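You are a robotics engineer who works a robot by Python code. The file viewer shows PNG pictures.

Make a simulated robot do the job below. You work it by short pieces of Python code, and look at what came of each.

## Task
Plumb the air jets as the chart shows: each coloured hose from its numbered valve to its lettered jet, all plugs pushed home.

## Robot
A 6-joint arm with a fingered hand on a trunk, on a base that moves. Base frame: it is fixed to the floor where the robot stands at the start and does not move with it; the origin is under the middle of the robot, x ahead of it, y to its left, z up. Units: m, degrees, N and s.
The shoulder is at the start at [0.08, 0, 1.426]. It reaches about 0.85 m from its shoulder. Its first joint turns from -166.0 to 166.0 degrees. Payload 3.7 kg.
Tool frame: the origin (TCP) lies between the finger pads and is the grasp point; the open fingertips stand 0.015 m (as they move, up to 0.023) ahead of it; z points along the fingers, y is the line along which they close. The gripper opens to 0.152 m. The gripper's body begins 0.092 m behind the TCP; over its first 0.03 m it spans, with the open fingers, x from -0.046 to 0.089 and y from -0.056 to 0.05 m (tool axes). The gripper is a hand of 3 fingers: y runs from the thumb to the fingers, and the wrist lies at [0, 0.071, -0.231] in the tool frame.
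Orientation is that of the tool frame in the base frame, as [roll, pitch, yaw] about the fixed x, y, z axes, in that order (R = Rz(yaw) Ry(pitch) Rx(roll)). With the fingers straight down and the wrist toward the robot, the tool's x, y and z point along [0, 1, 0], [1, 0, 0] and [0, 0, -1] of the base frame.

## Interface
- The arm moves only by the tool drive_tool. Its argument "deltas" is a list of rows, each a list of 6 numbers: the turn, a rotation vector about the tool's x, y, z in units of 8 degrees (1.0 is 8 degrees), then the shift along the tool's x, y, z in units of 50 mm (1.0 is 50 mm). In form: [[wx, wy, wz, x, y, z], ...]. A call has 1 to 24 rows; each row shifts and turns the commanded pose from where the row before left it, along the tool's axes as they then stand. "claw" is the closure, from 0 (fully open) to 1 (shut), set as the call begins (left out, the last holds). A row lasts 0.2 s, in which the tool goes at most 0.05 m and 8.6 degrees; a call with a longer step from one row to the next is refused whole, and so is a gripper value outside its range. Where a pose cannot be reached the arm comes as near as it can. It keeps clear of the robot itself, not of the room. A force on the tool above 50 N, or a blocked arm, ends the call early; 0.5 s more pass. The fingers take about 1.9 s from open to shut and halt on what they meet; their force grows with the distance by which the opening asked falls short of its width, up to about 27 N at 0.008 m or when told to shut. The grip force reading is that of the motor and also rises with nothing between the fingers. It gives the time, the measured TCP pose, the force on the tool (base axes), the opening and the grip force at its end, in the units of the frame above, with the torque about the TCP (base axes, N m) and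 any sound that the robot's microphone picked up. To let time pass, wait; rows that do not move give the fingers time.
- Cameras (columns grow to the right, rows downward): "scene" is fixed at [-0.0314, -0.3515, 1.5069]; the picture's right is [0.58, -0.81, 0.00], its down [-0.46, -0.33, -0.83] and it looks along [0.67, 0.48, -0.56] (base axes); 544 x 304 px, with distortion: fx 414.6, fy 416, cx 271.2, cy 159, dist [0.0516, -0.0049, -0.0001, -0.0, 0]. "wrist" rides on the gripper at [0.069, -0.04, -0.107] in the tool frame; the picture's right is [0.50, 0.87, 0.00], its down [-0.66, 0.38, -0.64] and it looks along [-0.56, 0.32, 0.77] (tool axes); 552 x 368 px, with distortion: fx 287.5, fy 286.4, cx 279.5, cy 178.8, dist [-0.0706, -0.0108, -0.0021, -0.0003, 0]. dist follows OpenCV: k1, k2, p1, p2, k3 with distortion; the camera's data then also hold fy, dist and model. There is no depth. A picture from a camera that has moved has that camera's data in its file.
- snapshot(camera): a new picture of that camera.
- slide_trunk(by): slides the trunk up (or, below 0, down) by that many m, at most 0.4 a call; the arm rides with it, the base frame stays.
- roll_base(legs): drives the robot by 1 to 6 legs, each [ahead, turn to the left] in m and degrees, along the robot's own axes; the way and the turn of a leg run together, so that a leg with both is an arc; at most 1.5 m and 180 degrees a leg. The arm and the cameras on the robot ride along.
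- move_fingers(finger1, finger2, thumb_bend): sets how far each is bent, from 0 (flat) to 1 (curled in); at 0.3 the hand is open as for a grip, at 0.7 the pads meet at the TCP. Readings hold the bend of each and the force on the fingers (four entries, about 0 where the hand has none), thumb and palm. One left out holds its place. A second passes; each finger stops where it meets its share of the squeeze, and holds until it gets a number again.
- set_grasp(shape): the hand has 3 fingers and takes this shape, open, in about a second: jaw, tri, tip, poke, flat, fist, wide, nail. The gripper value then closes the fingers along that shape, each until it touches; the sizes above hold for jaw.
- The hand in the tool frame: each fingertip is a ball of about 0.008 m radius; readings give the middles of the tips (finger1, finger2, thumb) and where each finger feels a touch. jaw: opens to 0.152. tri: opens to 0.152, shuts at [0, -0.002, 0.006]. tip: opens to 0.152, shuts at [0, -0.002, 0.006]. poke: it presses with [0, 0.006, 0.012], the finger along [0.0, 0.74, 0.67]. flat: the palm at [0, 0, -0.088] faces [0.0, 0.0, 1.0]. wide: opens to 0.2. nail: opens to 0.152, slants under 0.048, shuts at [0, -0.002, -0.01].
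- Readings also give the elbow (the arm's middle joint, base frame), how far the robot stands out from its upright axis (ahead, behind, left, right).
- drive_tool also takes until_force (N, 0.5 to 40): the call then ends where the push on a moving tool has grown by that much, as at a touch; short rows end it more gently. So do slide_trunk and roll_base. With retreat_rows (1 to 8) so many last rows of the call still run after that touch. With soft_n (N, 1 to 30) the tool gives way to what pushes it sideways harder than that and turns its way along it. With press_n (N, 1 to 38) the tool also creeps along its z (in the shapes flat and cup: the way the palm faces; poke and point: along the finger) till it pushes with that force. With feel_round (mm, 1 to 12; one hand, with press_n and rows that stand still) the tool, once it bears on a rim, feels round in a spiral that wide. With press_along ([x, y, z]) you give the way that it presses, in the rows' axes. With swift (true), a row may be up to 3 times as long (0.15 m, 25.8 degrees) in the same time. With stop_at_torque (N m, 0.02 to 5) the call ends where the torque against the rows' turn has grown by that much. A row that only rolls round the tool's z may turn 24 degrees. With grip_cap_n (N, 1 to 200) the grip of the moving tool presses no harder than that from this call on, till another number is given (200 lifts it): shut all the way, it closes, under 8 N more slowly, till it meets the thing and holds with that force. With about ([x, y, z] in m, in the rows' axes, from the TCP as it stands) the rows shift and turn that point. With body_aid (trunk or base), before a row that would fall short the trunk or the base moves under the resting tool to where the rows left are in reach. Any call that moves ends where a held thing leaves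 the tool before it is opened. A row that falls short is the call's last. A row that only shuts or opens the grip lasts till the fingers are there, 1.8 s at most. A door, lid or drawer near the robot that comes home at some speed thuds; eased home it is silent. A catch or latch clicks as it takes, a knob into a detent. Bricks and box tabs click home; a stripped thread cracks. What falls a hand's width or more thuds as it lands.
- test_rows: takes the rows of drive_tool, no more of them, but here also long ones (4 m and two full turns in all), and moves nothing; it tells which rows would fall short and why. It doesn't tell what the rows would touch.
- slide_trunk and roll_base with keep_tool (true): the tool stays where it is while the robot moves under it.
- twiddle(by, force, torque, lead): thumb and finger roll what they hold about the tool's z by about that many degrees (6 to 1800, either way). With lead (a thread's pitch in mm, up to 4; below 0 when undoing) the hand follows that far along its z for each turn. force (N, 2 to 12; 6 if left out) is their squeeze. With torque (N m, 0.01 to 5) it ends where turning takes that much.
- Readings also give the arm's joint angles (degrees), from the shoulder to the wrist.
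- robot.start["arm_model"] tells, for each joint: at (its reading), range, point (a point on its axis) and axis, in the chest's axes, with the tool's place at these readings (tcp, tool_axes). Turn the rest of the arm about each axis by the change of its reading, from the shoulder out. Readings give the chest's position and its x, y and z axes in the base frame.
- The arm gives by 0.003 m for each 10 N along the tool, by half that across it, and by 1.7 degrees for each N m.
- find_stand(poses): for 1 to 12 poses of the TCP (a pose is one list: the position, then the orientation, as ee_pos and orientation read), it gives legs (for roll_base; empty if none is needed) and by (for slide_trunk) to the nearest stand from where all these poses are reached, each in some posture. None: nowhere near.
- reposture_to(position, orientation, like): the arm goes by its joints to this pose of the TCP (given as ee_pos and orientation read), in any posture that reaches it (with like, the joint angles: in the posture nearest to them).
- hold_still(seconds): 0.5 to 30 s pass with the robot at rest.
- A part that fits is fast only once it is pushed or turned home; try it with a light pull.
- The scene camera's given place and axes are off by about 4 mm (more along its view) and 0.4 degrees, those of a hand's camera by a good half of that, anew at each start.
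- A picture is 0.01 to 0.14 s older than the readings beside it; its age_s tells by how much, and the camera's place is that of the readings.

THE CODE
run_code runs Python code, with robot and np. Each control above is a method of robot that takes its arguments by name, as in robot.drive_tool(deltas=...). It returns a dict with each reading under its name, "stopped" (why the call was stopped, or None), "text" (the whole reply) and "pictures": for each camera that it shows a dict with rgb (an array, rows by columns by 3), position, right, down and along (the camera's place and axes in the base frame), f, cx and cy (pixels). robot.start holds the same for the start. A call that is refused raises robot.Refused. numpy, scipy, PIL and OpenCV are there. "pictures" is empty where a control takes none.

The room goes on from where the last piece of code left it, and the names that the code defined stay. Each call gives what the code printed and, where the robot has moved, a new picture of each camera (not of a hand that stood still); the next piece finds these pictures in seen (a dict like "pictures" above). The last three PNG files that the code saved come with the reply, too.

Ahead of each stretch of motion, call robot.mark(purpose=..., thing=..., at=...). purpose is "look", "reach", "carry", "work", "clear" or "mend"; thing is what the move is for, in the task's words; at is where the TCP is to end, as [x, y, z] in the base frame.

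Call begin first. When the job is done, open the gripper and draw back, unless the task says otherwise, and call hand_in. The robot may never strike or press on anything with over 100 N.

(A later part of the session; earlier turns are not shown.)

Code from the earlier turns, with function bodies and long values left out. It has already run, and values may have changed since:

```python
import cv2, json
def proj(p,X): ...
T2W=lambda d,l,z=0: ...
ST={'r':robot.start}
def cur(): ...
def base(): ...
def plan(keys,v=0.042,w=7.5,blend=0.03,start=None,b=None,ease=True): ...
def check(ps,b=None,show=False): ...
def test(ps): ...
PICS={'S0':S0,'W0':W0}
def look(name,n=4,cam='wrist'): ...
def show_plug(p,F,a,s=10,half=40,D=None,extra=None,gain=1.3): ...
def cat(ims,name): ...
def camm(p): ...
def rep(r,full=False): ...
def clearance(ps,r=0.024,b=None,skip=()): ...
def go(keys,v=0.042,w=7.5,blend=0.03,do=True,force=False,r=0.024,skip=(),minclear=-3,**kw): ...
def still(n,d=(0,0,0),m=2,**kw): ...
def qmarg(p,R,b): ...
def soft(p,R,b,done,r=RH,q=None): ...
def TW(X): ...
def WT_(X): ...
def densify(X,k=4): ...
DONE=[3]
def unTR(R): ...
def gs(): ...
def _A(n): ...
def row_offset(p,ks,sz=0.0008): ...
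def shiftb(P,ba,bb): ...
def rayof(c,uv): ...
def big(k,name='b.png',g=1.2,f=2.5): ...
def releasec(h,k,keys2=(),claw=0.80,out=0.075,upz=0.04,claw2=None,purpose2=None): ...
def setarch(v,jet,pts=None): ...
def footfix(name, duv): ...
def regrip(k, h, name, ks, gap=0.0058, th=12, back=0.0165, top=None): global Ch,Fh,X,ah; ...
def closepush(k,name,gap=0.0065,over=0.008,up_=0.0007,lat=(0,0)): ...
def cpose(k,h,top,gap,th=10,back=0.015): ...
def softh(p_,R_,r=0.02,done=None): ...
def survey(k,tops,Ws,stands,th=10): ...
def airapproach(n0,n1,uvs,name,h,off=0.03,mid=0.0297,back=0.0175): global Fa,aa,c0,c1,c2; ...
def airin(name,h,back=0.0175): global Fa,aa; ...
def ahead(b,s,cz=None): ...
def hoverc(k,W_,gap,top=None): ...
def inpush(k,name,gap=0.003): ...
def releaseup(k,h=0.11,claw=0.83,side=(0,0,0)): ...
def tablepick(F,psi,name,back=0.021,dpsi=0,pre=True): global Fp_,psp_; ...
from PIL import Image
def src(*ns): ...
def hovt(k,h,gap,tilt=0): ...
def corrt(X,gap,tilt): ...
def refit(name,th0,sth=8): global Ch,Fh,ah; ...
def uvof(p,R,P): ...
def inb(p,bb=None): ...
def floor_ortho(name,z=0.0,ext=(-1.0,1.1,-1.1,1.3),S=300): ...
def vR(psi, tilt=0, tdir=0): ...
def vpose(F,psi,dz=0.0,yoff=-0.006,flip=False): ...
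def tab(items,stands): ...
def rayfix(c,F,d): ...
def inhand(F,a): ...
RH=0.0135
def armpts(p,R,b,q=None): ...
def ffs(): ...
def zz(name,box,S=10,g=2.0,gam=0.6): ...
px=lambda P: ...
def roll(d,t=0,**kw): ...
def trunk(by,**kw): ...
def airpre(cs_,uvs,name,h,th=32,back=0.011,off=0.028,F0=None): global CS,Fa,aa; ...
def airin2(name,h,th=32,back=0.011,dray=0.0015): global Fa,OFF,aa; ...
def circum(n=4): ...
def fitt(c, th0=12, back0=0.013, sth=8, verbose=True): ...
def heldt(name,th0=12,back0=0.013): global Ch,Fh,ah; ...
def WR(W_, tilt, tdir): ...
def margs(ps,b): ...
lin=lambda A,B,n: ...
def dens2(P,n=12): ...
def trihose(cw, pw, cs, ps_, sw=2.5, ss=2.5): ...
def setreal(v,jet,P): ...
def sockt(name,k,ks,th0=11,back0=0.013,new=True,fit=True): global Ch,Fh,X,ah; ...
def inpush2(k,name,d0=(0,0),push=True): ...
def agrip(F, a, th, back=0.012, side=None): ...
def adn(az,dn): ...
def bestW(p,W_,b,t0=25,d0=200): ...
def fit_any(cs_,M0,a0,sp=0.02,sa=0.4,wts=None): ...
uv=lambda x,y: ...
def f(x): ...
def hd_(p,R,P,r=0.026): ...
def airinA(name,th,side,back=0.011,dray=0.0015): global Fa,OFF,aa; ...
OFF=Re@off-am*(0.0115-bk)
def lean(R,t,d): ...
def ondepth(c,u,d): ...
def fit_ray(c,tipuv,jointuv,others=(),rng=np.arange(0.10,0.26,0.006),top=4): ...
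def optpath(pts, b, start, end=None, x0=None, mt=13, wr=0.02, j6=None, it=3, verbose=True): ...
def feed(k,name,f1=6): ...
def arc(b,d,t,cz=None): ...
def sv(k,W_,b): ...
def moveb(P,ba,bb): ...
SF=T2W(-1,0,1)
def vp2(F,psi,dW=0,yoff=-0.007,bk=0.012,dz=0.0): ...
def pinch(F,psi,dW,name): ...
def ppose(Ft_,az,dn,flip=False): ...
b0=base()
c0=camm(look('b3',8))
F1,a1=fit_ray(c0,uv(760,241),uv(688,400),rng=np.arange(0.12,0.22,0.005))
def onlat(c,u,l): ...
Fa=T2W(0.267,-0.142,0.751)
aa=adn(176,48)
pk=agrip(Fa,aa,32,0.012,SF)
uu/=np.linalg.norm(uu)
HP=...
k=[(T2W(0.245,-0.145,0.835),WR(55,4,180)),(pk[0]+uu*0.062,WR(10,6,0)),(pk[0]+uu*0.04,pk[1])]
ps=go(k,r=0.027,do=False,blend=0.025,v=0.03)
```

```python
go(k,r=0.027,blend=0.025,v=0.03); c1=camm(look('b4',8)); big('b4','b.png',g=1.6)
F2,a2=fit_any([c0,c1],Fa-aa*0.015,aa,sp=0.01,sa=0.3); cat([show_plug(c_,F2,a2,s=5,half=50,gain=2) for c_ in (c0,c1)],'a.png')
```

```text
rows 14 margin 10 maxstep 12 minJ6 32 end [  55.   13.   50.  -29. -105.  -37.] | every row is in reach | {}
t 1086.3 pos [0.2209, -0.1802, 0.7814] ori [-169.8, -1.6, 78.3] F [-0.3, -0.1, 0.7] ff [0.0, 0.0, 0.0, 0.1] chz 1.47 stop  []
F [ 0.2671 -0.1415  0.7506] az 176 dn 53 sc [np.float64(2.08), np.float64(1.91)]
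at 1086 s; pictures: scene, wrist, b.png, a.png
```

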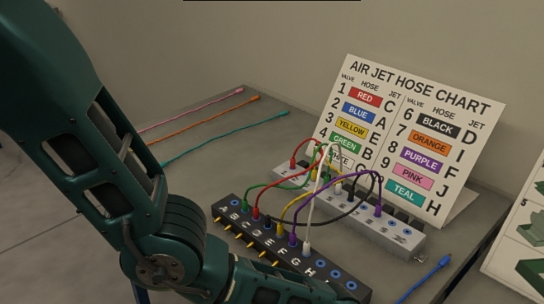

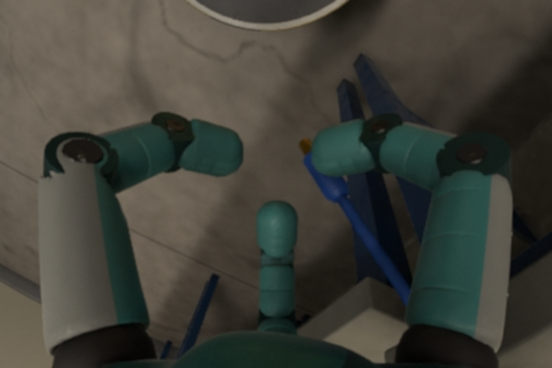

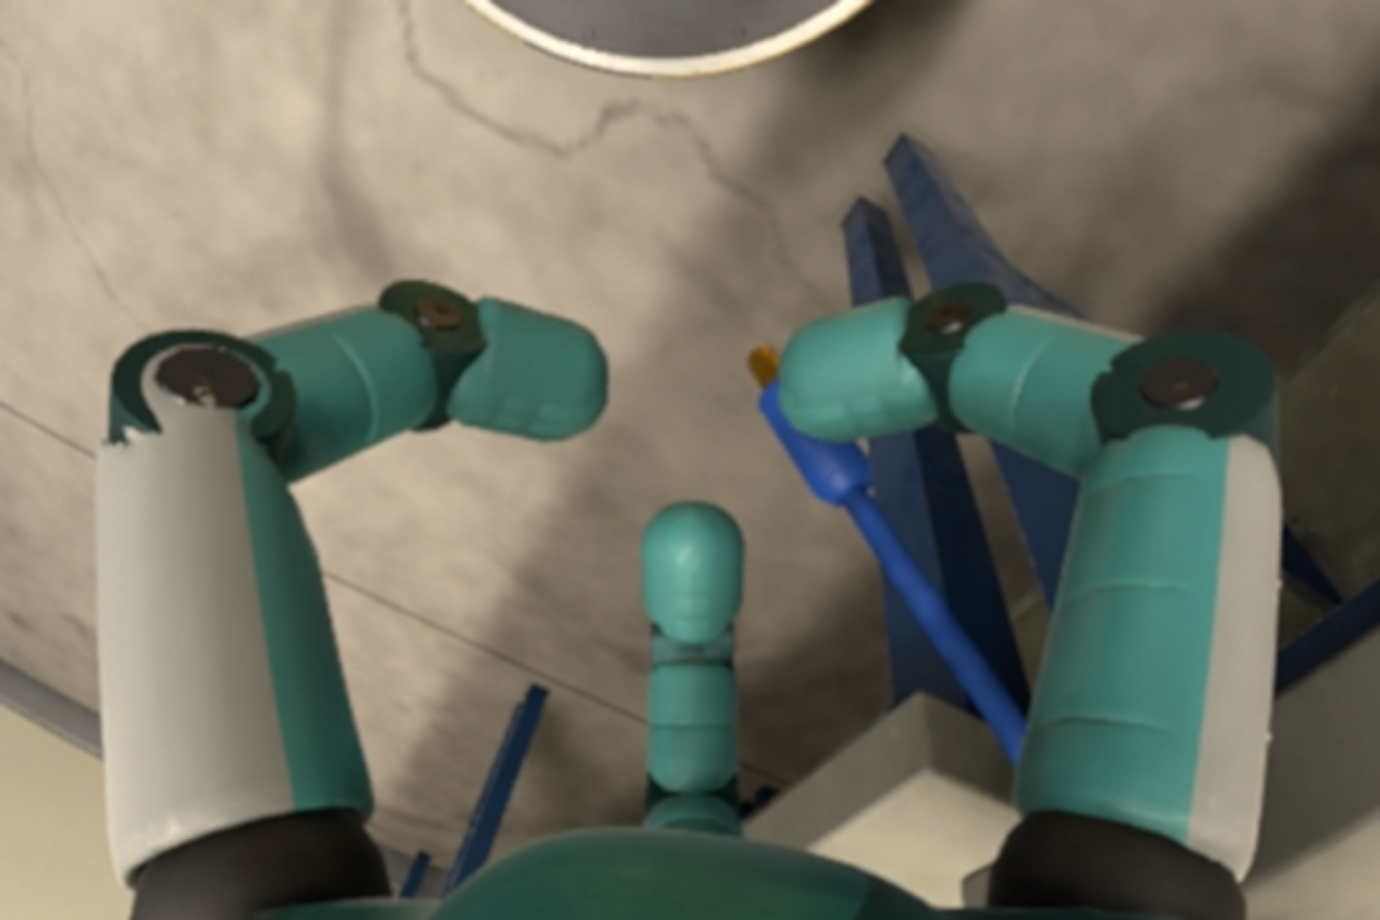

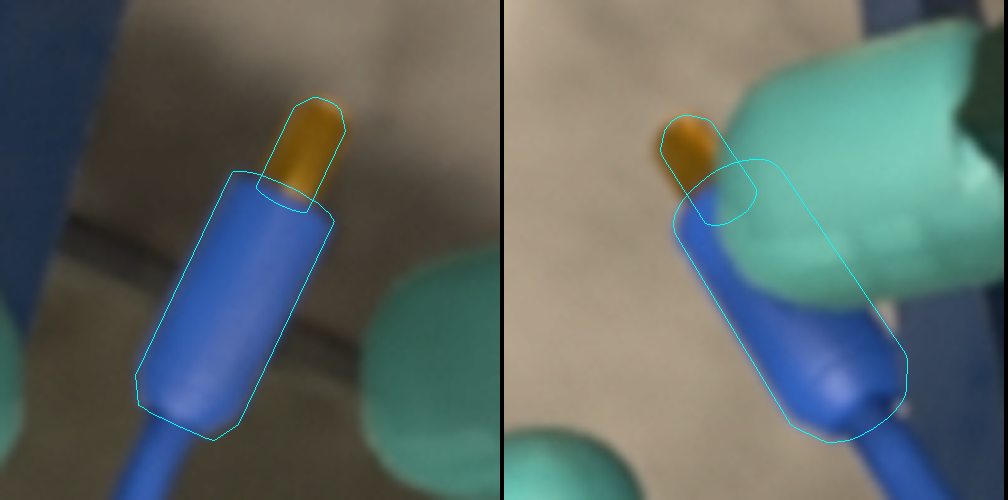

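```python
Fa,aa=F2,a2; Fm_,am_=F2.copy(),a2.copy(); pk=agrip(Fa,aa,32,0.0125,SF); print(qmarg(*pk[:2],base()))
airinA('b5',32,SF,back=0.0125,dray=0.0); inhand(Fm_,am_)
```

```text
(np.float64(21.349460913114115), array([ 54.2737,  18.753 ,  36.6309, -24.5459, -93.6505, -31.7658]))
rows 5 margin 12 maxstep 4 minJ6 94 end [ 54.  19.  37. -25. -94. -32.] | every row is in reach | {'table': (26, 'f1')}
t 1087.6 pos [0.2503, -0.1848, 0.7553] ori [-175.4, -1.9, 78.7] F [-1.1, -0.4, 0.0] ff [0.0, 0.1, 0.1, 0.0] chz 1.47 stop  []
F [ 0.2686 -0.1457  0.7446] az 174 dn 50 sc [np.float64(2.21)]
back 16.3 off [-5.2  2.4  1.8] [ 0.02 -0.58  0.82]
to move [-0.4 -4.9 -5.1]
back 12.9 off [-0.6 -2.3 -1.4] [-0.   -0.53  0.85]
at 1088 s; pictures: scene, wrist, a.png
```

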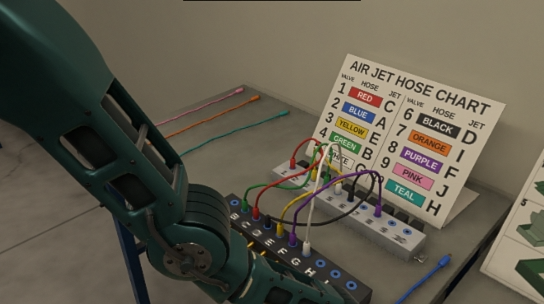

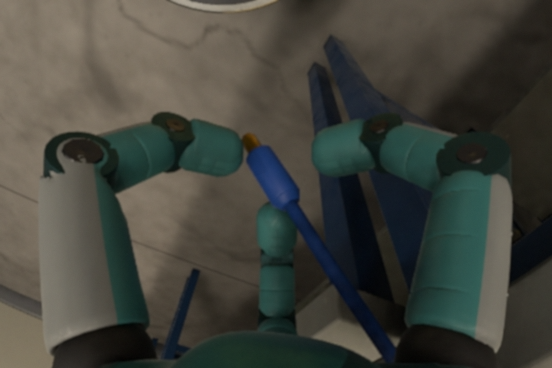

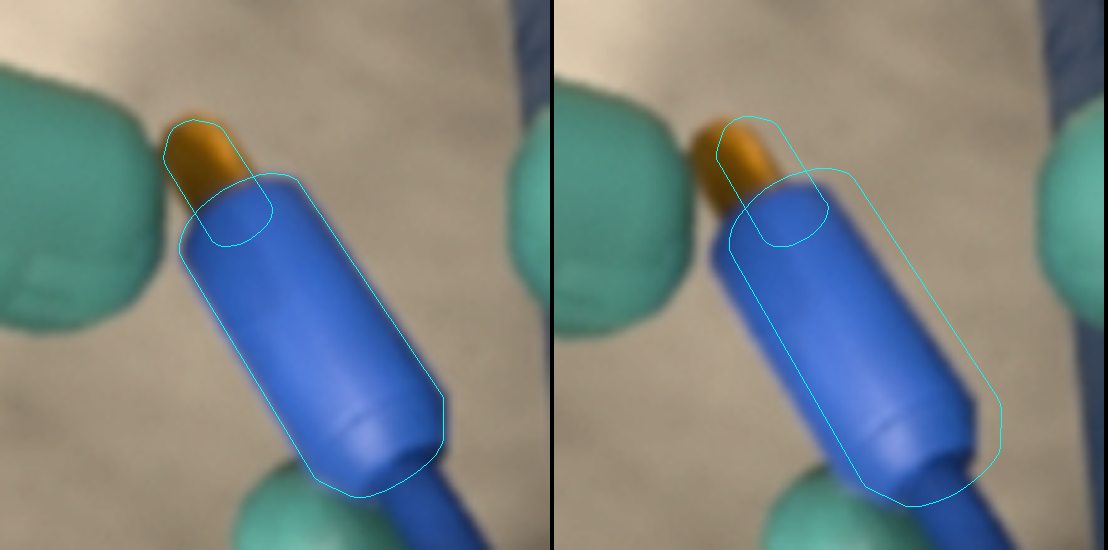

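```python
def closeon(cs_,wts,name,bk0=0.0125,ws=0.25):
    global Fa,aa,OFF
    F6,a6=fit_any(cs_,Fm_-am_*0.015,am_,sp=0.005,sa=0.15,wts=wts); Fm=(1-ws)*F6+ws*Fa; bk,off=inhand(Fm,a6); pe,Re=cur(); OFF=Re@off-a6*(bk0-bk); print('move',np.round(WT_(OFF)*1e3,1))
    if np.linalg.norm(OFF)>0.007: print('too far'); return
    still(7,OFF,claw=1.0,grip_cap_n=10); gs(); heldt(name)
closeon([c0,c1,camm(PICS['b5'])],[0.8,0.8,1],'b6')
```

```text
F [ 0.2674 -0.1419  0.7507] az 177 dn 54 sc [np.float64(2.0), np.float64(1.91), np.float64(2.02)]
back 13.6 off [-1.7 -1.2 -0.8] [-0.02 -0.52  0.85]
move [-1.9 -1.6 -0.1]
t 1089.5 pos [0.2475, -0.1855, 0.7557] ori [-175.3, -1.9, 78.6] F [0.4, 0.8, -1.1] ff [8.2, 8.1, 4.0, 0.1] chz 1.47 stop  ['mean force: [0.07, 0.09, 0.02]']
[8.2, 8.1, 4.0] [[12.9, 6.9, -10.9], [-11.2, 7.1, -11.3], [0.1, -12.5, -11.6]] [[5.9, 4.7, -11.3], [-6.1, 6.6, -10.1], [0.0, -6.4, -4.0]]
centre [-0.8  1.1 -8.5] back 14.1 theta 15.4 ntilt -2.7 off 0.4 1.4 sc 1.82 tip [-1.9 -5.9 22.1]
at 1089 s; pictures: scene, wrist, a.png
```

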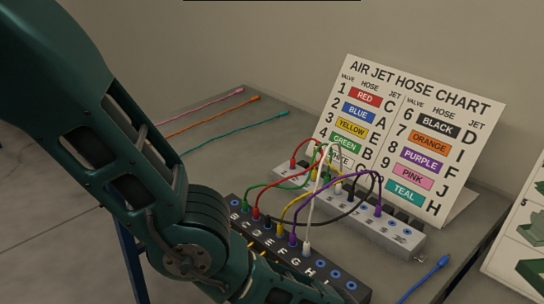

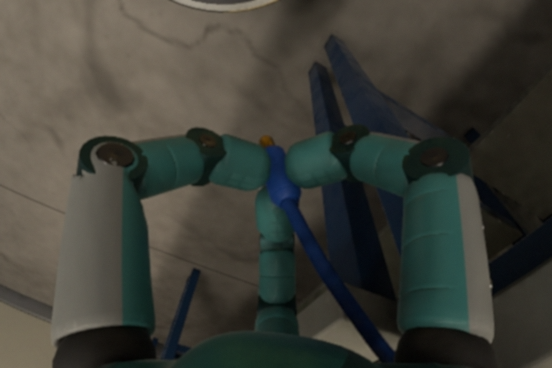

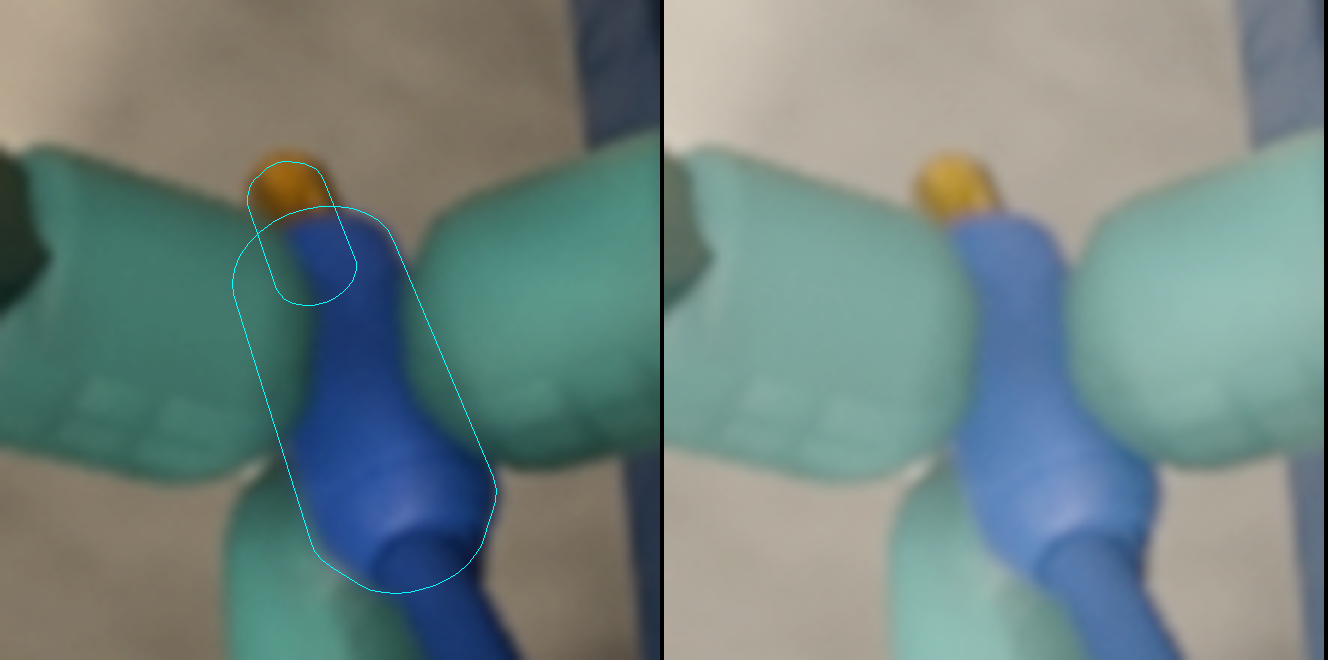

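```python
b0=base(); hp=hoverc('A',150,0.012); pre=(hp[0]+T2W(-0.06,0.03,0.02),hp[1]); print(qmarg(*hp,b0),softh(*hoverc('A',150,-0.013),RH),clearance([hoverc('A',150,-0.013)],RH))
ka=optpath([(0.16,-0.23,0.83),(0.02,-0.34,0.93)],b0,ST['cmd'],None,[(5,0,0),(5,-8,10)])
ps=go(ka,r=RH,blend=0.08,do=False); print([int(qmarg(p,R,b0)[0]) for p,R in ps])
kb=optpath([(0.22,-0.27,0.96),(0.37,-0.05,0.98),(0.41,0.14,0.97)],b0,ka[-1],pre,[(40,-15,15),(90,-15,0),(130,-5,-5)])
ps=plan(kb,start=ka[-1],blend=0.08); print(check(ps),[int(qmarg(p,R,b0)[0]) for p,R in ps],clearance(ps,RH)); print([round(soft(p,R,b0,DONE,RH)[0]*1e3) for p,R in ps])
```

```text
(np.float64(33.86377575783213), array([ -11.3722,   24.1166,   68.8039,  -21.8338,  -81.1362, -123.8229])) 1:cam-3 {'jets': (7, 'th'), 'plugs': (13, 'f1')}
[[2.0, 0.0, 1.0], [4.0, -4.0, 6.0]]
rows 10 margin 16 maxstep 13 minJ6 90 end [ 109.   14.   88.  -35.  -90. -100.] | every row is in reach | {}
[21, 18, 16, 16, 17, 18, 18, 17, 16, 14, 13]
[[45.0, -8.0, 6.0], [90.0, -3.0, -2.0], [126.0, 0.0, -7.0]]
rows 22 margin 13 maxstep 10 minJ6 88 end [ -19.   17.   84.  -23.  -92. -120.] [13, 14, 16, 17, 18, 18, 17, 17, 15, 13, 12, 11, 11, 12, 12, 12, 13, 14, 16, 16, 18, 21, 23] {}
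[-100, -100, -100, -100, -100, -100, -100, -100, -100, -100, -100, -100, -100, -83, -74, -86, -72, -63, -59, -33, -11, -37, -27]
at 1089 s; pictures: scene, wrist
```

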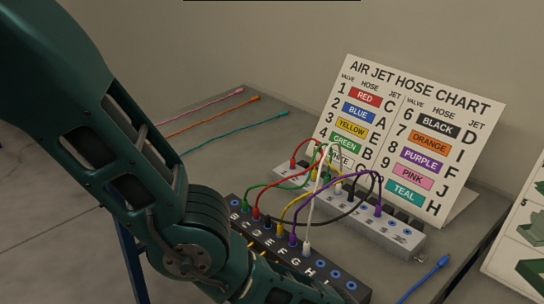

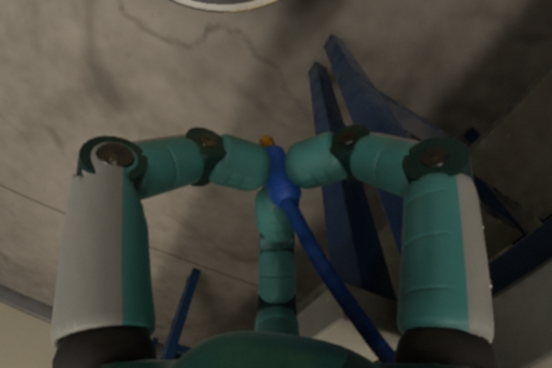

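```python
setarch(8,'F'); ims=[]
for n in ('b4','q1','q0','b5'):
    c=camm(PICS[n]); im=cv2.resize(np.clip(PICS[n]['rgb']*1.6,0,255).astype(np.uint8),None,fx=1.3,fy=1.3)
    for z in np.arange(0,1.0,0.1):
        P=np.array([-0.0314,-0.3515,z])
        if (P-c['position'])@c['along']>0.1:
            u=proj(c,P)*1.3; cv2.circle(im,(int(u[0]),int(u[1])),4,(255,0,255),1)
    ims.append(im)
Image.fromarray(np.vstack([np.hstack(ims[:2]),np.hstack(ims[2:])])).save('a.png')
```

```text
at 1089 s; pictures: a.png
```

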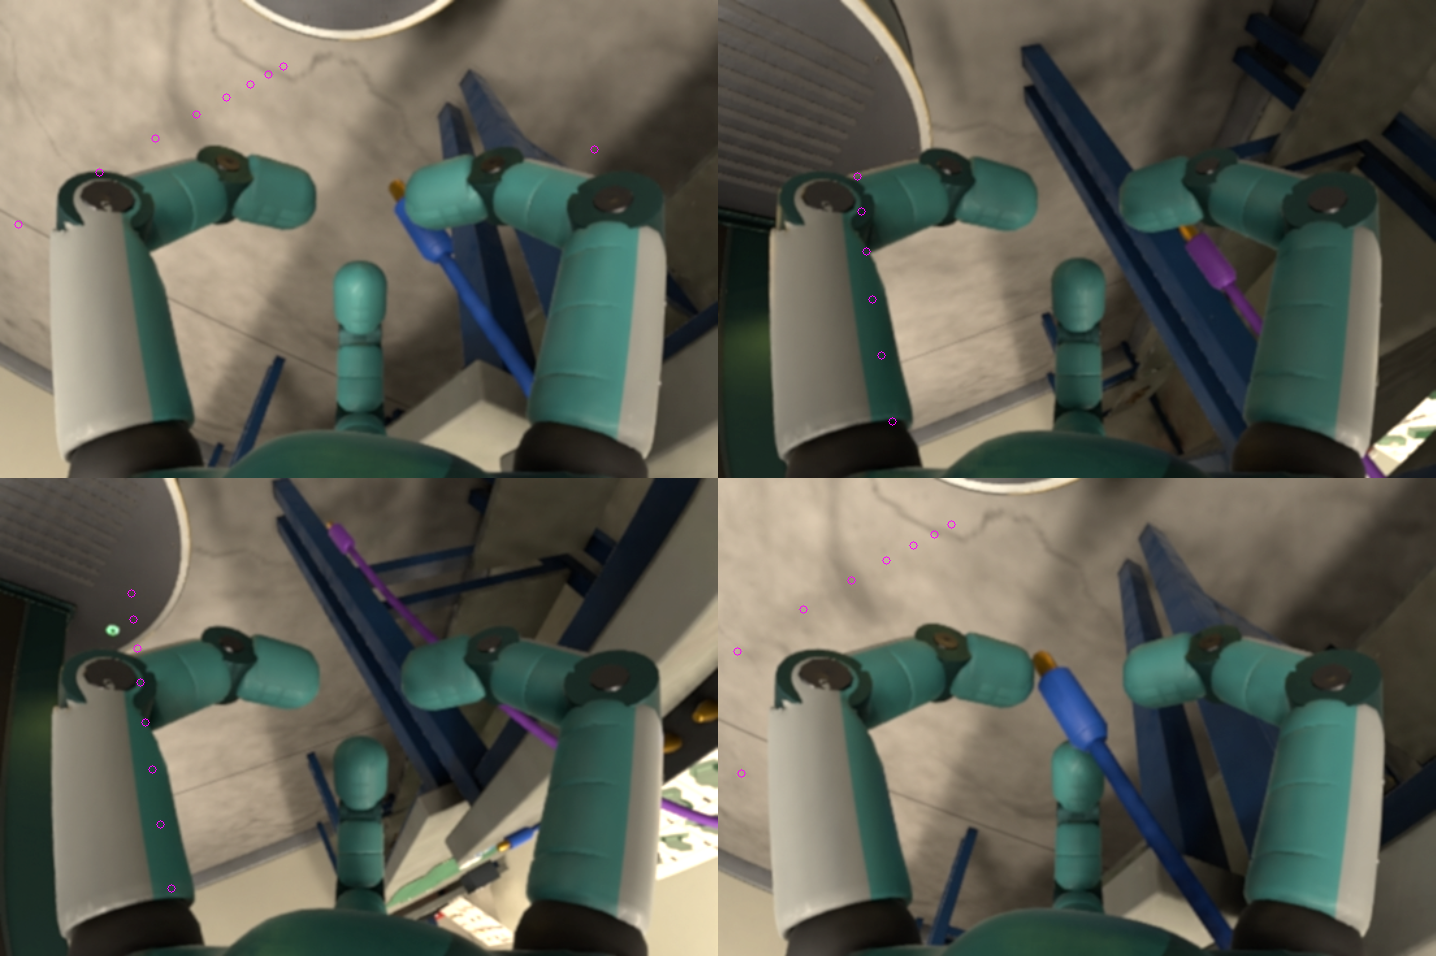

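```python
ka=optpath([(0.17,-0.16,0.775),(0.07,-0.175,0.81)],b0,ST['cmd'],None,[(2,0,0),(4,-3,0)])
ps=go(ka,r=RH,blend=0.08,do=False); print([int(qmarg(p,R,b0)[0]) for p,R in ps])
b1=ahead(b0,-0.07); st=shiftb(ka[-1],b0,b1); print(np.round(WT_(st[0]),3),[int(qmarg(*hoverc('A',150,g),b1)[0]) for g in (-0.013,0.0,0.04)])
kb=optpath([(0.2,-0.19,0.92),(0.35,-0.02,0.97),(0.405,0.15,0.965)],b1,st,pre,[(45,-8,6),(90,-3,-2),(126,0,-7)])
ps=plan(kb,start=st,blend=0.08,b=b1); print(check(ps,b1),[int(qmarg(p,R,b1)[0]) for p,R in ps],clearance(ps,RH,b1)); print([round(soft(p,R,b1,DONE,RH)[0]*1e3) for p,R in ps])
```

```text
[[1.0, 1.0, -1.0], [2.0, -1.0, -0.0]]
rows 7 margin 18 maxstep 12 minJ6 85 end [ 97.  -7.  86. -39. -85. -79.] | every row is in reach | {}
[21, 19, 18, 18, 17, 17, 18, 19]
[ 0.002 -0.192  0.81 ] [-99, 15, 35]
[[47.0, -5.0, -0.0], [95.0, -4.0, -7.0], [124.0, 3.0, -9.0]]
rows 22 margin 13 maxstep 11 minJ6 83 end [ -16.   30.   63.  -23.  -83. -119.] [19, 18, 17, 16, 14, 14, 13, 13, 13, 12, 13, 13, 13, 13, 12, 12, 13, 14, 17, 20, 24, 29, 31] {}
[-100, -100, -100, -100, -100, -100, -100, -100, -100, -100, -100, -100, -100, -100, -93, -88, -81, -63, -63, -29, -14, -36, -27]
at 1089 s; pictures: scene, wrist
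```

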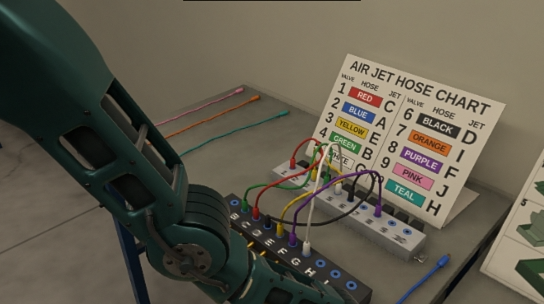

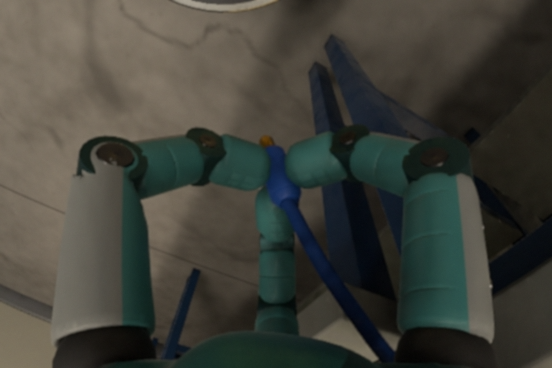

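```python
robot.mark(purpose='carry',thing='blue hose to jet A',at=[float(x) for x in hp[0]])
ka=[(T2W(0.17,-0.16,0.765),WR(1,1,0)),(T2W(0.05,-0.18,0.78),WR(2,1,180))]
go(ka,r=RH,blend=0.08,v=0.03,claw=1.0,grip_cap_n=17); rep(robot.hold_still(seconds=1)); gs()
look('w2',6); look('s2',6,cam='scene'); big('w2','a.png',g=1.5)
```

```text
rows 9 margin 20 maxstep 10 minJ6 76 end [101.  -5.  77. -40. -76. -78.] | every row is in reach | {}
t 1091.8 pos [0.0224, -0.1865, 0.7813] ori [179.3, 0.2, 82.7] F [-0.9, 0.0, -0.3] ff [13.2, 13.6, 8.3, 0.0] chz 1.47 stop  []
t 1092.8 pos [0.0212, -0.1862, 0.7822] ori [179.3, 0.2, 82.5] F [-0.4, 0.9, -0.3] ff [14.0, 14.4, 7.7, 0.0] chz 1.47 stop  ['mean force: [-0.19, 0.16, 0.19]']
[14.0, 14.4, 7.7] [[10.9, 7.5, -11.4], [-11.2, 7.1, -11.3], [0.3, -12.1, -11.2]] [[6.4, 5.2, -9.5], [-6.7, 4.6, -10.5], [-0.6, -5.8, -3.4]]
at 1093 s; pictures: scene, wrist, a.png
```

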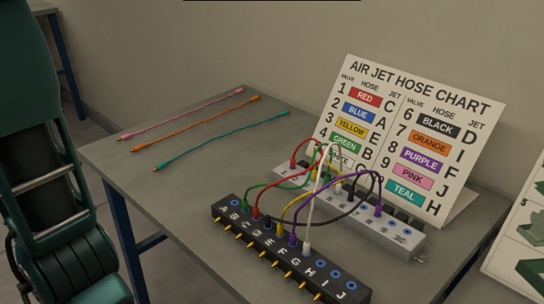

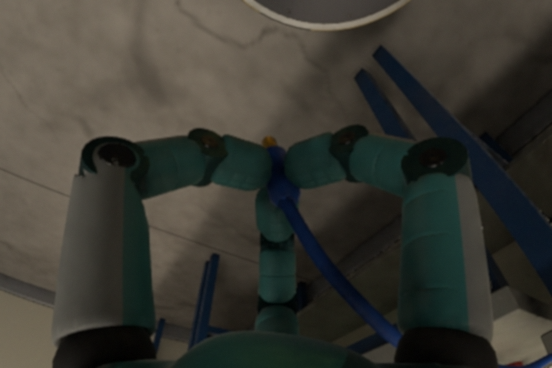

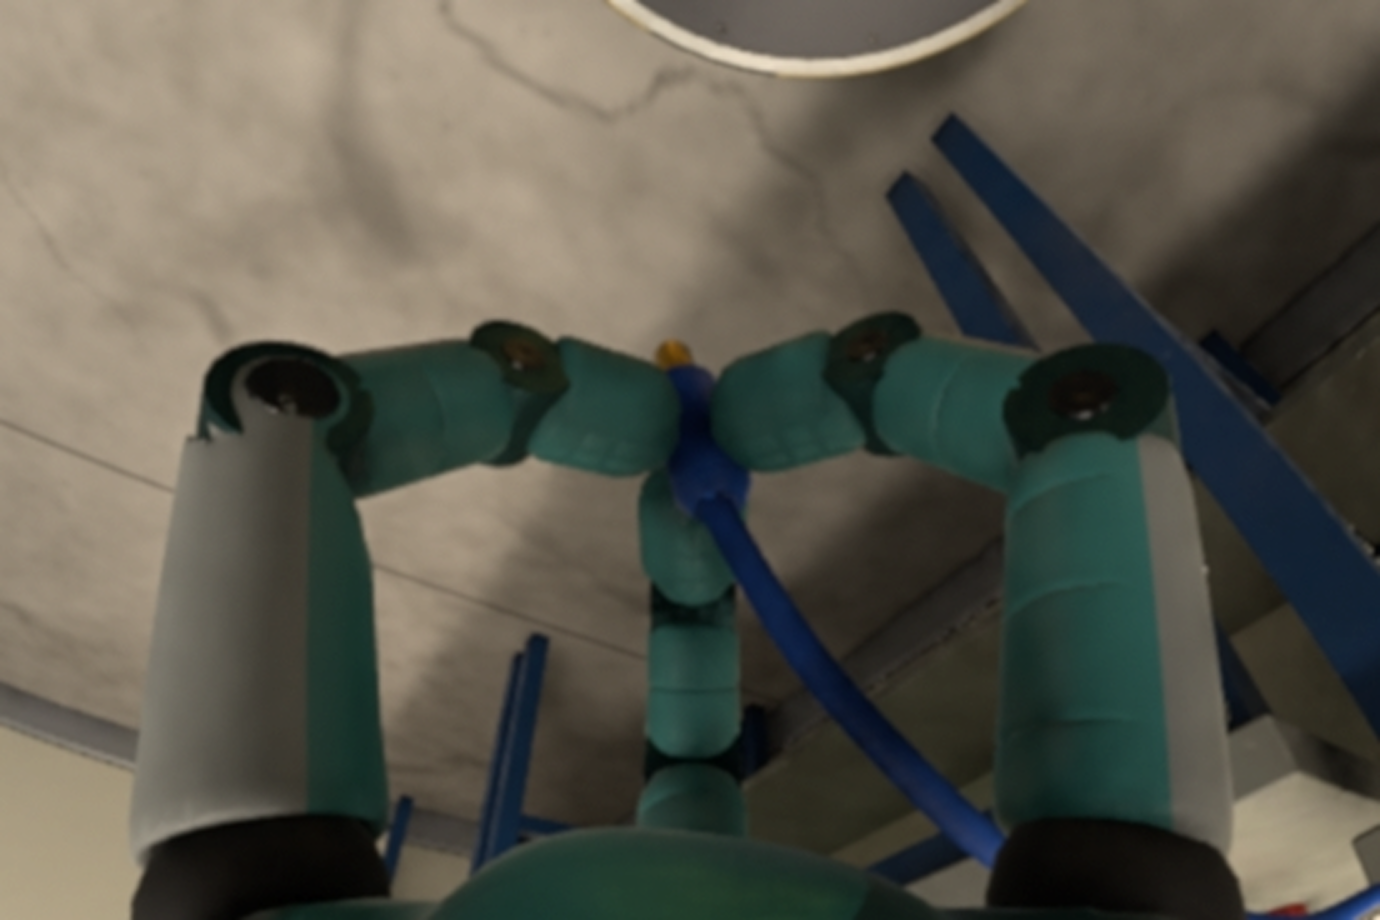

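```python
ka=[(T2W(-0.09,-0.21,0.79),WR(0,2,180))]
ps=go(ka,r=RH,v=0.03,do=False); print([int(qmarg(p,R,b0)[0]) for p,R in ps]); print(np.round(WT_(np.array(armpts(*ka[0],b0))),3)); print([l for l in ST['r']['text'].split('\n') if 'stand' in l or 'out' in l])
```

```text
rows 6 margin 34 maxstep 7 minJ6 61 end [ 130.    5.   68.  -39.  -61. -100.] | would fall short: row 4, 5, 6 (row 4: the arm would meet the robot's body; short by 0.025 m and 0.0 degrees; another posture of the arm reaches the last pose; with body_aid the robot looks for a place from which the rows are in reach) | {}
[19, 19, 19, 19, 17, 15, 14]
[[ 0.104  0.064  1.47 ]
 [ 0.077  0.006  1.133]
 [-0.027 -0.21   1.023]]
['stands out: [0.268, 0.268, 0.304, 0.304]']
at 1093 s; pictures: scene, wrist
```

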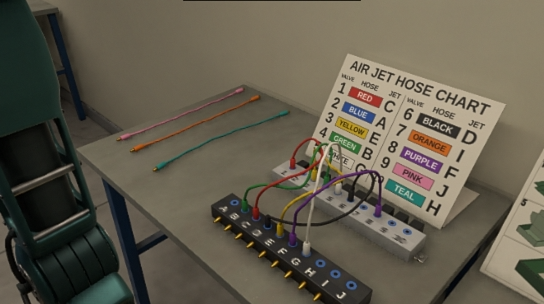

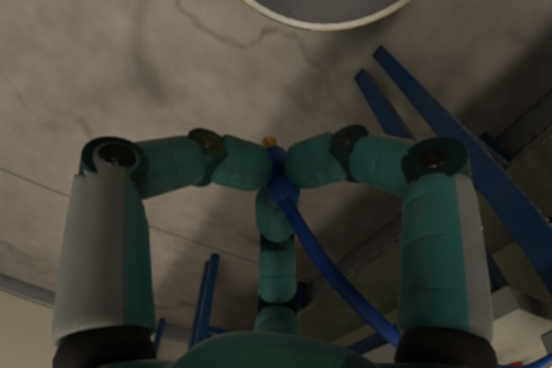

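```python
for p_ in ((-0.08,-0.26,0.80),(-0.08,-0.29,0.81),(-0.07,-0.32,0.82)):
    ka=[(T2W(0.02,-0.225,0.79),WR(4,2,180)),(T2W(*p_),WR(8,3,150))]; ps=plan(ka,v=0.03,blend=0.05,start=ST['cmd']); t=test(ps).split('\n')[0]; print(p_,check(ps),t[:100])
    if t.startswith('every'): break
go(ka,r=RH,v=0.03,blend=0.05); rep(robot.hold_still(seconds=1)); gs()
look('w2',6); big('w2','a.png',g=1.5)
```

```text
(-0.08, -0.26, 0.8) rows 7 margin 38 maxstep 5 minJ6 58 end [ 126.   10.   64.  -38.  -58. -103.] every row is in reach
rows 7 margin 38 maxstep 5 minJ6 58 end [ 126.   10.   64.  -38.  -58. -103.] | every row is in reach | {}
t 1094.8 pos [-0.1198, -0.2426, 0.8006] ori [177.9, 1.6, 88.3] F [-0.4, 0.1, 0.3] ff [14.4, 14.8, 8.6, 0.1] chz 1.47 stop  []
t 1095.8 pos [-0.1196, -0.2426, 0.8005] ori [177.9, 1.6, 88.3] F [0.4, -0.7, -0.3] ff [15.3, 15.2, 8.6, 0.0] chz 1.47 stop  ['mean force: [-0.38, -0.03, -0.81]']
[15.3, 15.2, 8.6] [[10.9, 7.5, -11.4], [-11.2, 7.1, -11.3], [0.3, -12.1, -11.2]] [[5.9, 5.1, -9.0], [-6.5, 4.9, -8.8], [0.4, -6.0, -3.4]]
at 1096 s; pictures: scene, wrist, a.png
```

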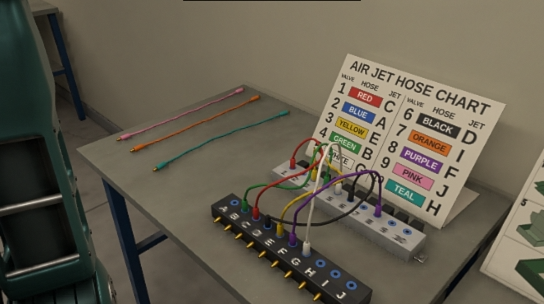

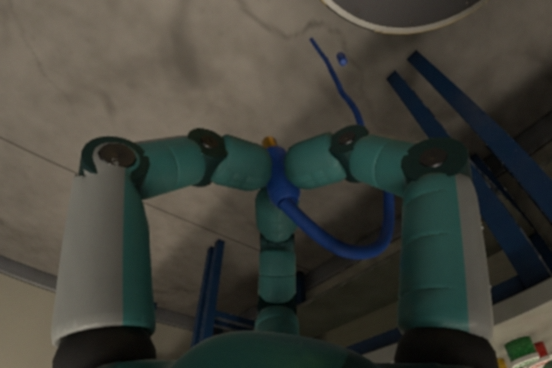

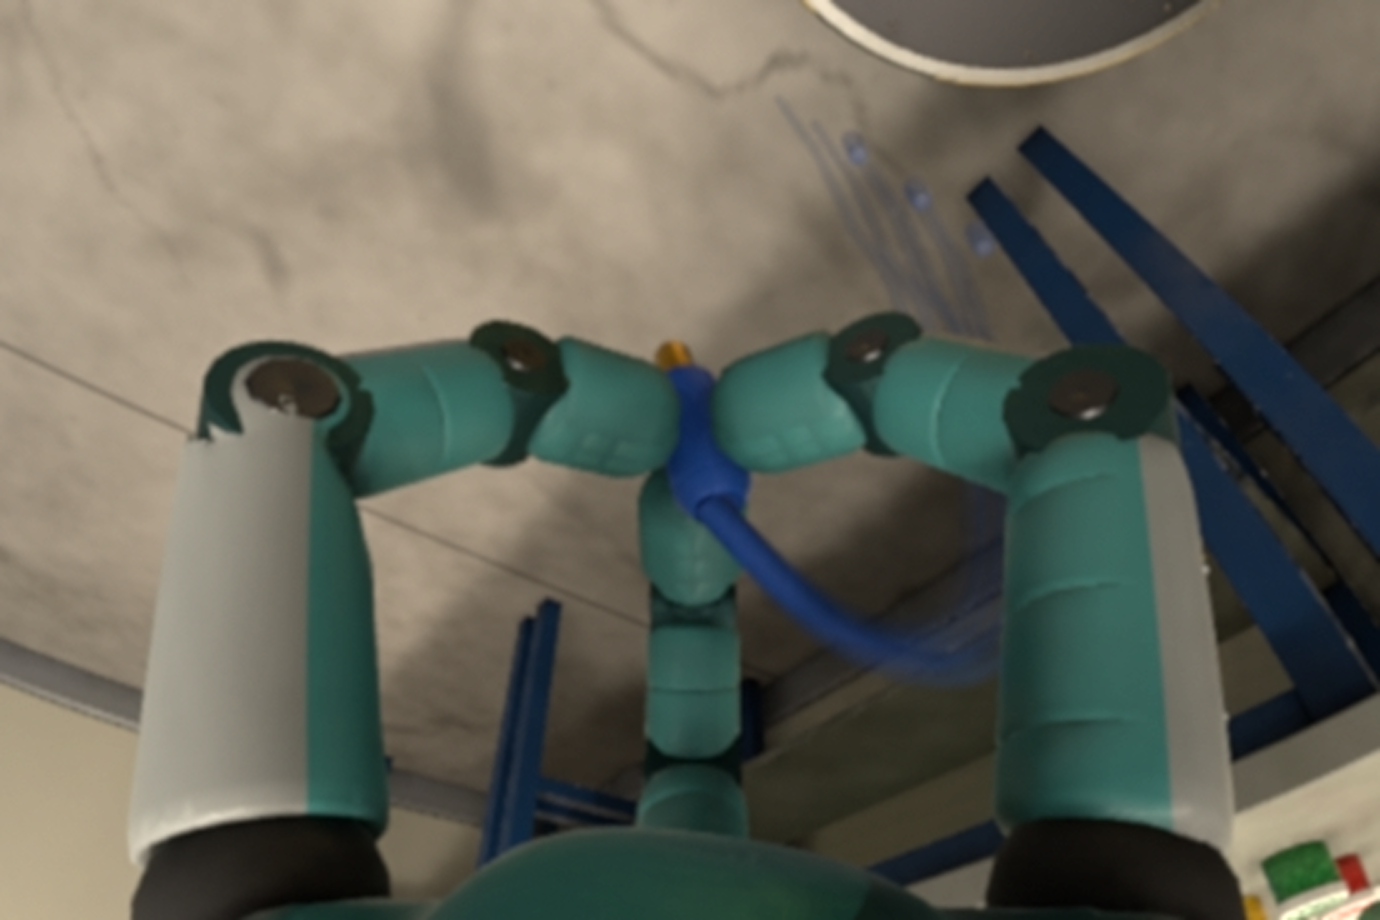

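```python
kb=optpath([(0.1,-0.27,0.88),(0.27,-0.16,0.95),(0.365,0.0,0.975),(0.405,0.15,0.965)],b0,ST['cmd'],pre,[(30,-5,5),(62,-6,3),(98,-3,-3),(128,0,-7)])
ps=go(kb,r=RH,blend=0.08,do=False); print([int(qmarg(p,R,b0)[0]) for p,R in ps]); print([round(soft(p,R,b0,DONE,RH)[0]*1e3) for p,R in ps])
go(kb,r=RH,blend=0.08); gs()
cw=camm(look('w2',6)); cs=camm(look('s2',6,cam='scene')); big('w2','a.png'); big('s2','b.png')
```

```text
[[35.0, -2.0, -1.0], [66.0, 3.0, -8.0], [106.0, 3.0, -10.0], [129.0, 4.0, -8.0]]
rows 23 margin 13 maxstep 10 minJ6 58 end [ -19.   17.   84.  -23.  -92. -120.] | every row is in reach | {}
[11, 13, 16, 17, 18, 18, 18, 17, 17, 16, 15, 14, 13, 12, 12, 11, 12, 12, 13, 14, 15, 18, 21, 23]
[-100, -100, -100, -100, -100, -100, -100, -100, -100, -100, -100, -100, -100, -100, -100, -96, -87, -85, -67, -58, -44, -12, -38, -27]
rows 23 margin 13 maxstep 10 minJ6 58 end [ -19.   17.   84.  -23.  -92. -120.] | every row is in reach | {}
t 1104.8 pos [0.4778, 0.1956, 0.9309] ori [164.4, -2.5, -129.3] F [0.2, 0.5, 0.2] ff [14.1, 15.5, 8.2, 0.0] chz 1.4711 stop  []
[14.1, 15.5, 8.2] [[10.7, 6.6, -11.1], [-11.2, 7.1, -11.3], [0.3, -12.1, -11.2]] [[6.0, 5.1, -8.7], [-7.0, 5.3, -9.8], [-0.7, -7.5, -4.8]]
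at 1105 s; pictures: scene, wrist, a.png, b.png
```

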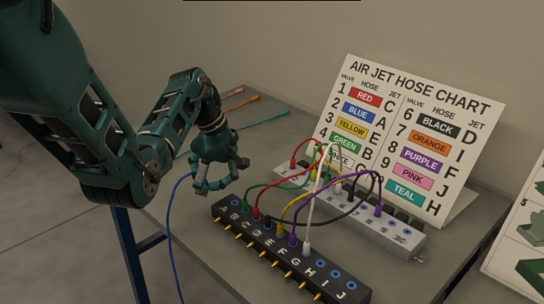

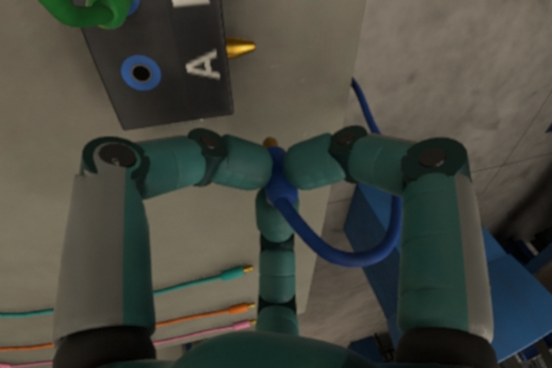

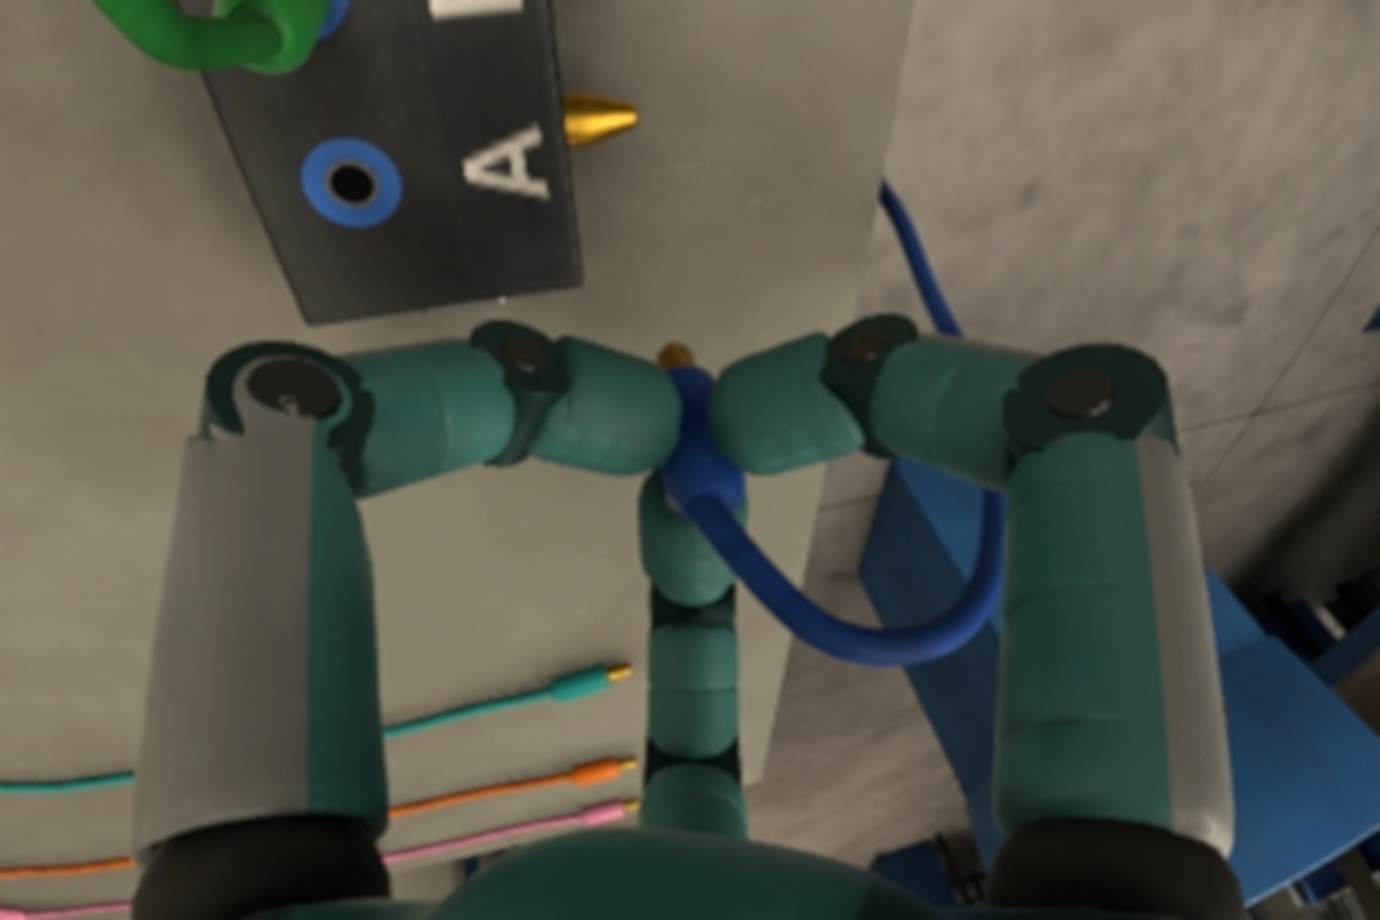

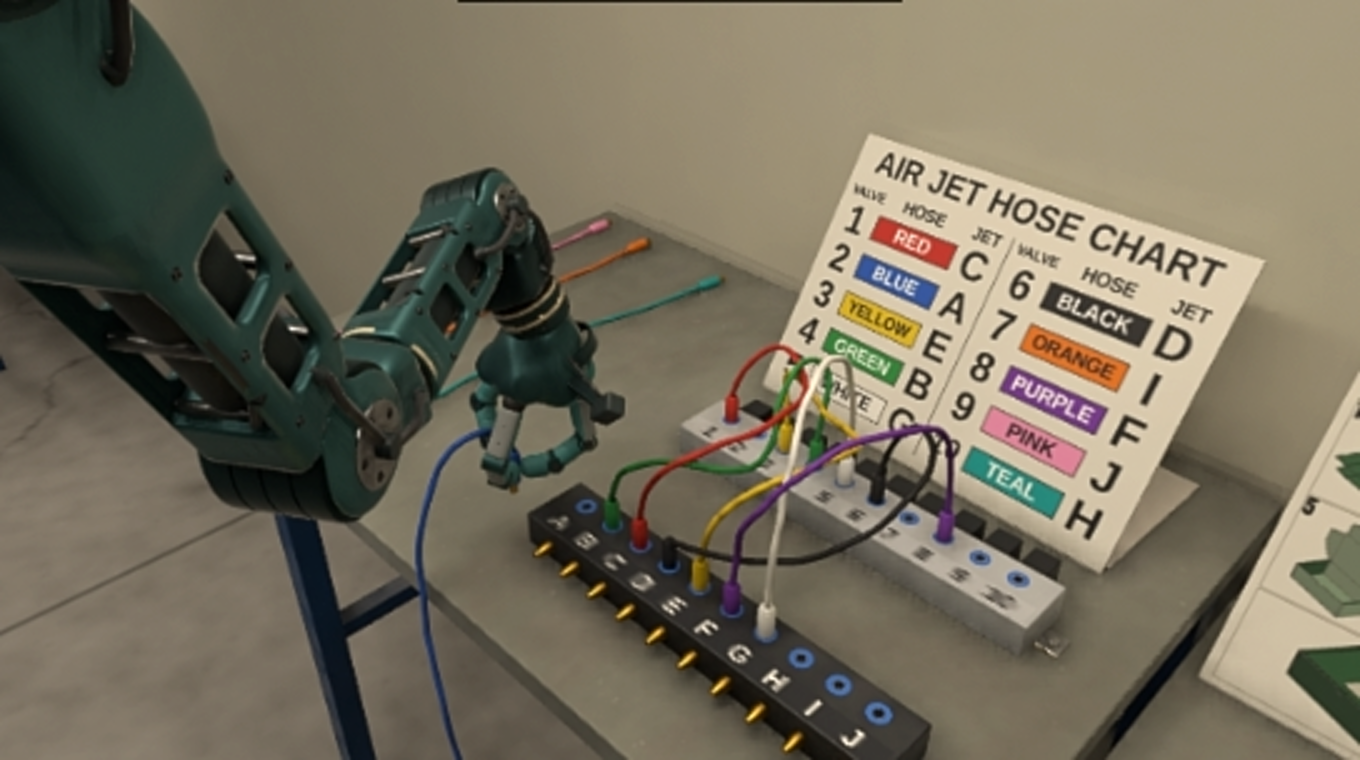

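```python
still(1); Fh,ah,Ch=fitt(cw,12,0.014); x,v=row_offset(cw,['A']); print(np.round(x*1e3,1),v)
hp=hoverc('A',168,0.010); hp=(hp[0]+x*[1,1,0],hp[1]); print(qmarg(*hoverc('A',168,-0.013),base()),clearance([hoverc('A',168,-0.013)],RH))
go([(hp[0]+T2W(-0.015,0.012,0.006),hp[1]),hp],r=RH,v=0.015,blend=0.01); still(2); gs()
sockt('a1','A',['A','B'],th0=11,back0=0.014); big('a1','b.png')
```

```text
t 1109.2 pos [0.4781, 0.1955, 0.9307] ori [164.5, -2.5, -129.4] F [-0.5, -0.3, -0.3] ff [14.5, 15.4, 7.9, 0.1] chz 1.4711 stop  ['mean force: [-0.26, -0.31, -0.49]']
centre [-0.5  0.9 -7.6] back 12.9 theta 9.3 ntilt -2.1 off 0.1 0.4 sc 1.65 tip [-1.5 -3.4 21.5]
[0.1 1.4 0.3] 0.588481894416337
(np.float64(36.08434910138709), array([ -13.5999,   19.8379,   69.3177,  -22.3755,  -67.4236, -135.9157])) {'jets': (8, 'th'), 'plugs': (6, 'f1')}
rows 6 margin 26 maxstep 5 minJ6 72 end [ -14.   19.   75.  -22.  -72. -138.] | every row is in reach | {'jets': (31, 'th'), 'plugs': (18, 'f1')}
t 1110.9 pos [0.5309, 0.1561, 0.9066] ori [170.7, -2.1, -111.5] F [-0.6, -1.0, -0.7] ff [14.4, 15.2, 7.9, 0.0] chz 1.4709 stop  []
t 1111.8 pos [0.5305, 0.156, 0.9064] ori [170.8, -2.0, -111.5] F [-0.4, -0.4, -0.6] ff [14.3, 15.3, 8.0, 0.0] chz 1.4709 stop  ['mean force: [0.0, 0.43, -0.91]']
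[14.3, 15.3, 8.0] [[10.7, 6.6, -11.1], [-11.2, 7.1, -11.3], [0.3, -12.1, -11.2]] [[5.0, 4.7, -9.4], [-6.1, 5.3, -8.6], [-0.7, -7.7, -5.4]]
centre [-1.1  0.5 -7.7] back 13.0 theta 8.4 ntilt -2.8 off 0.6 0.8 sc 1.57 tip [-2.  -3.  21.7]
row [-0.7  0.5  0. ] 0.59
tip rel [1.9 0.3 9. ] tilt 1.2
at 1112 s; pictures: scene, wrist, a.png, b.png
```

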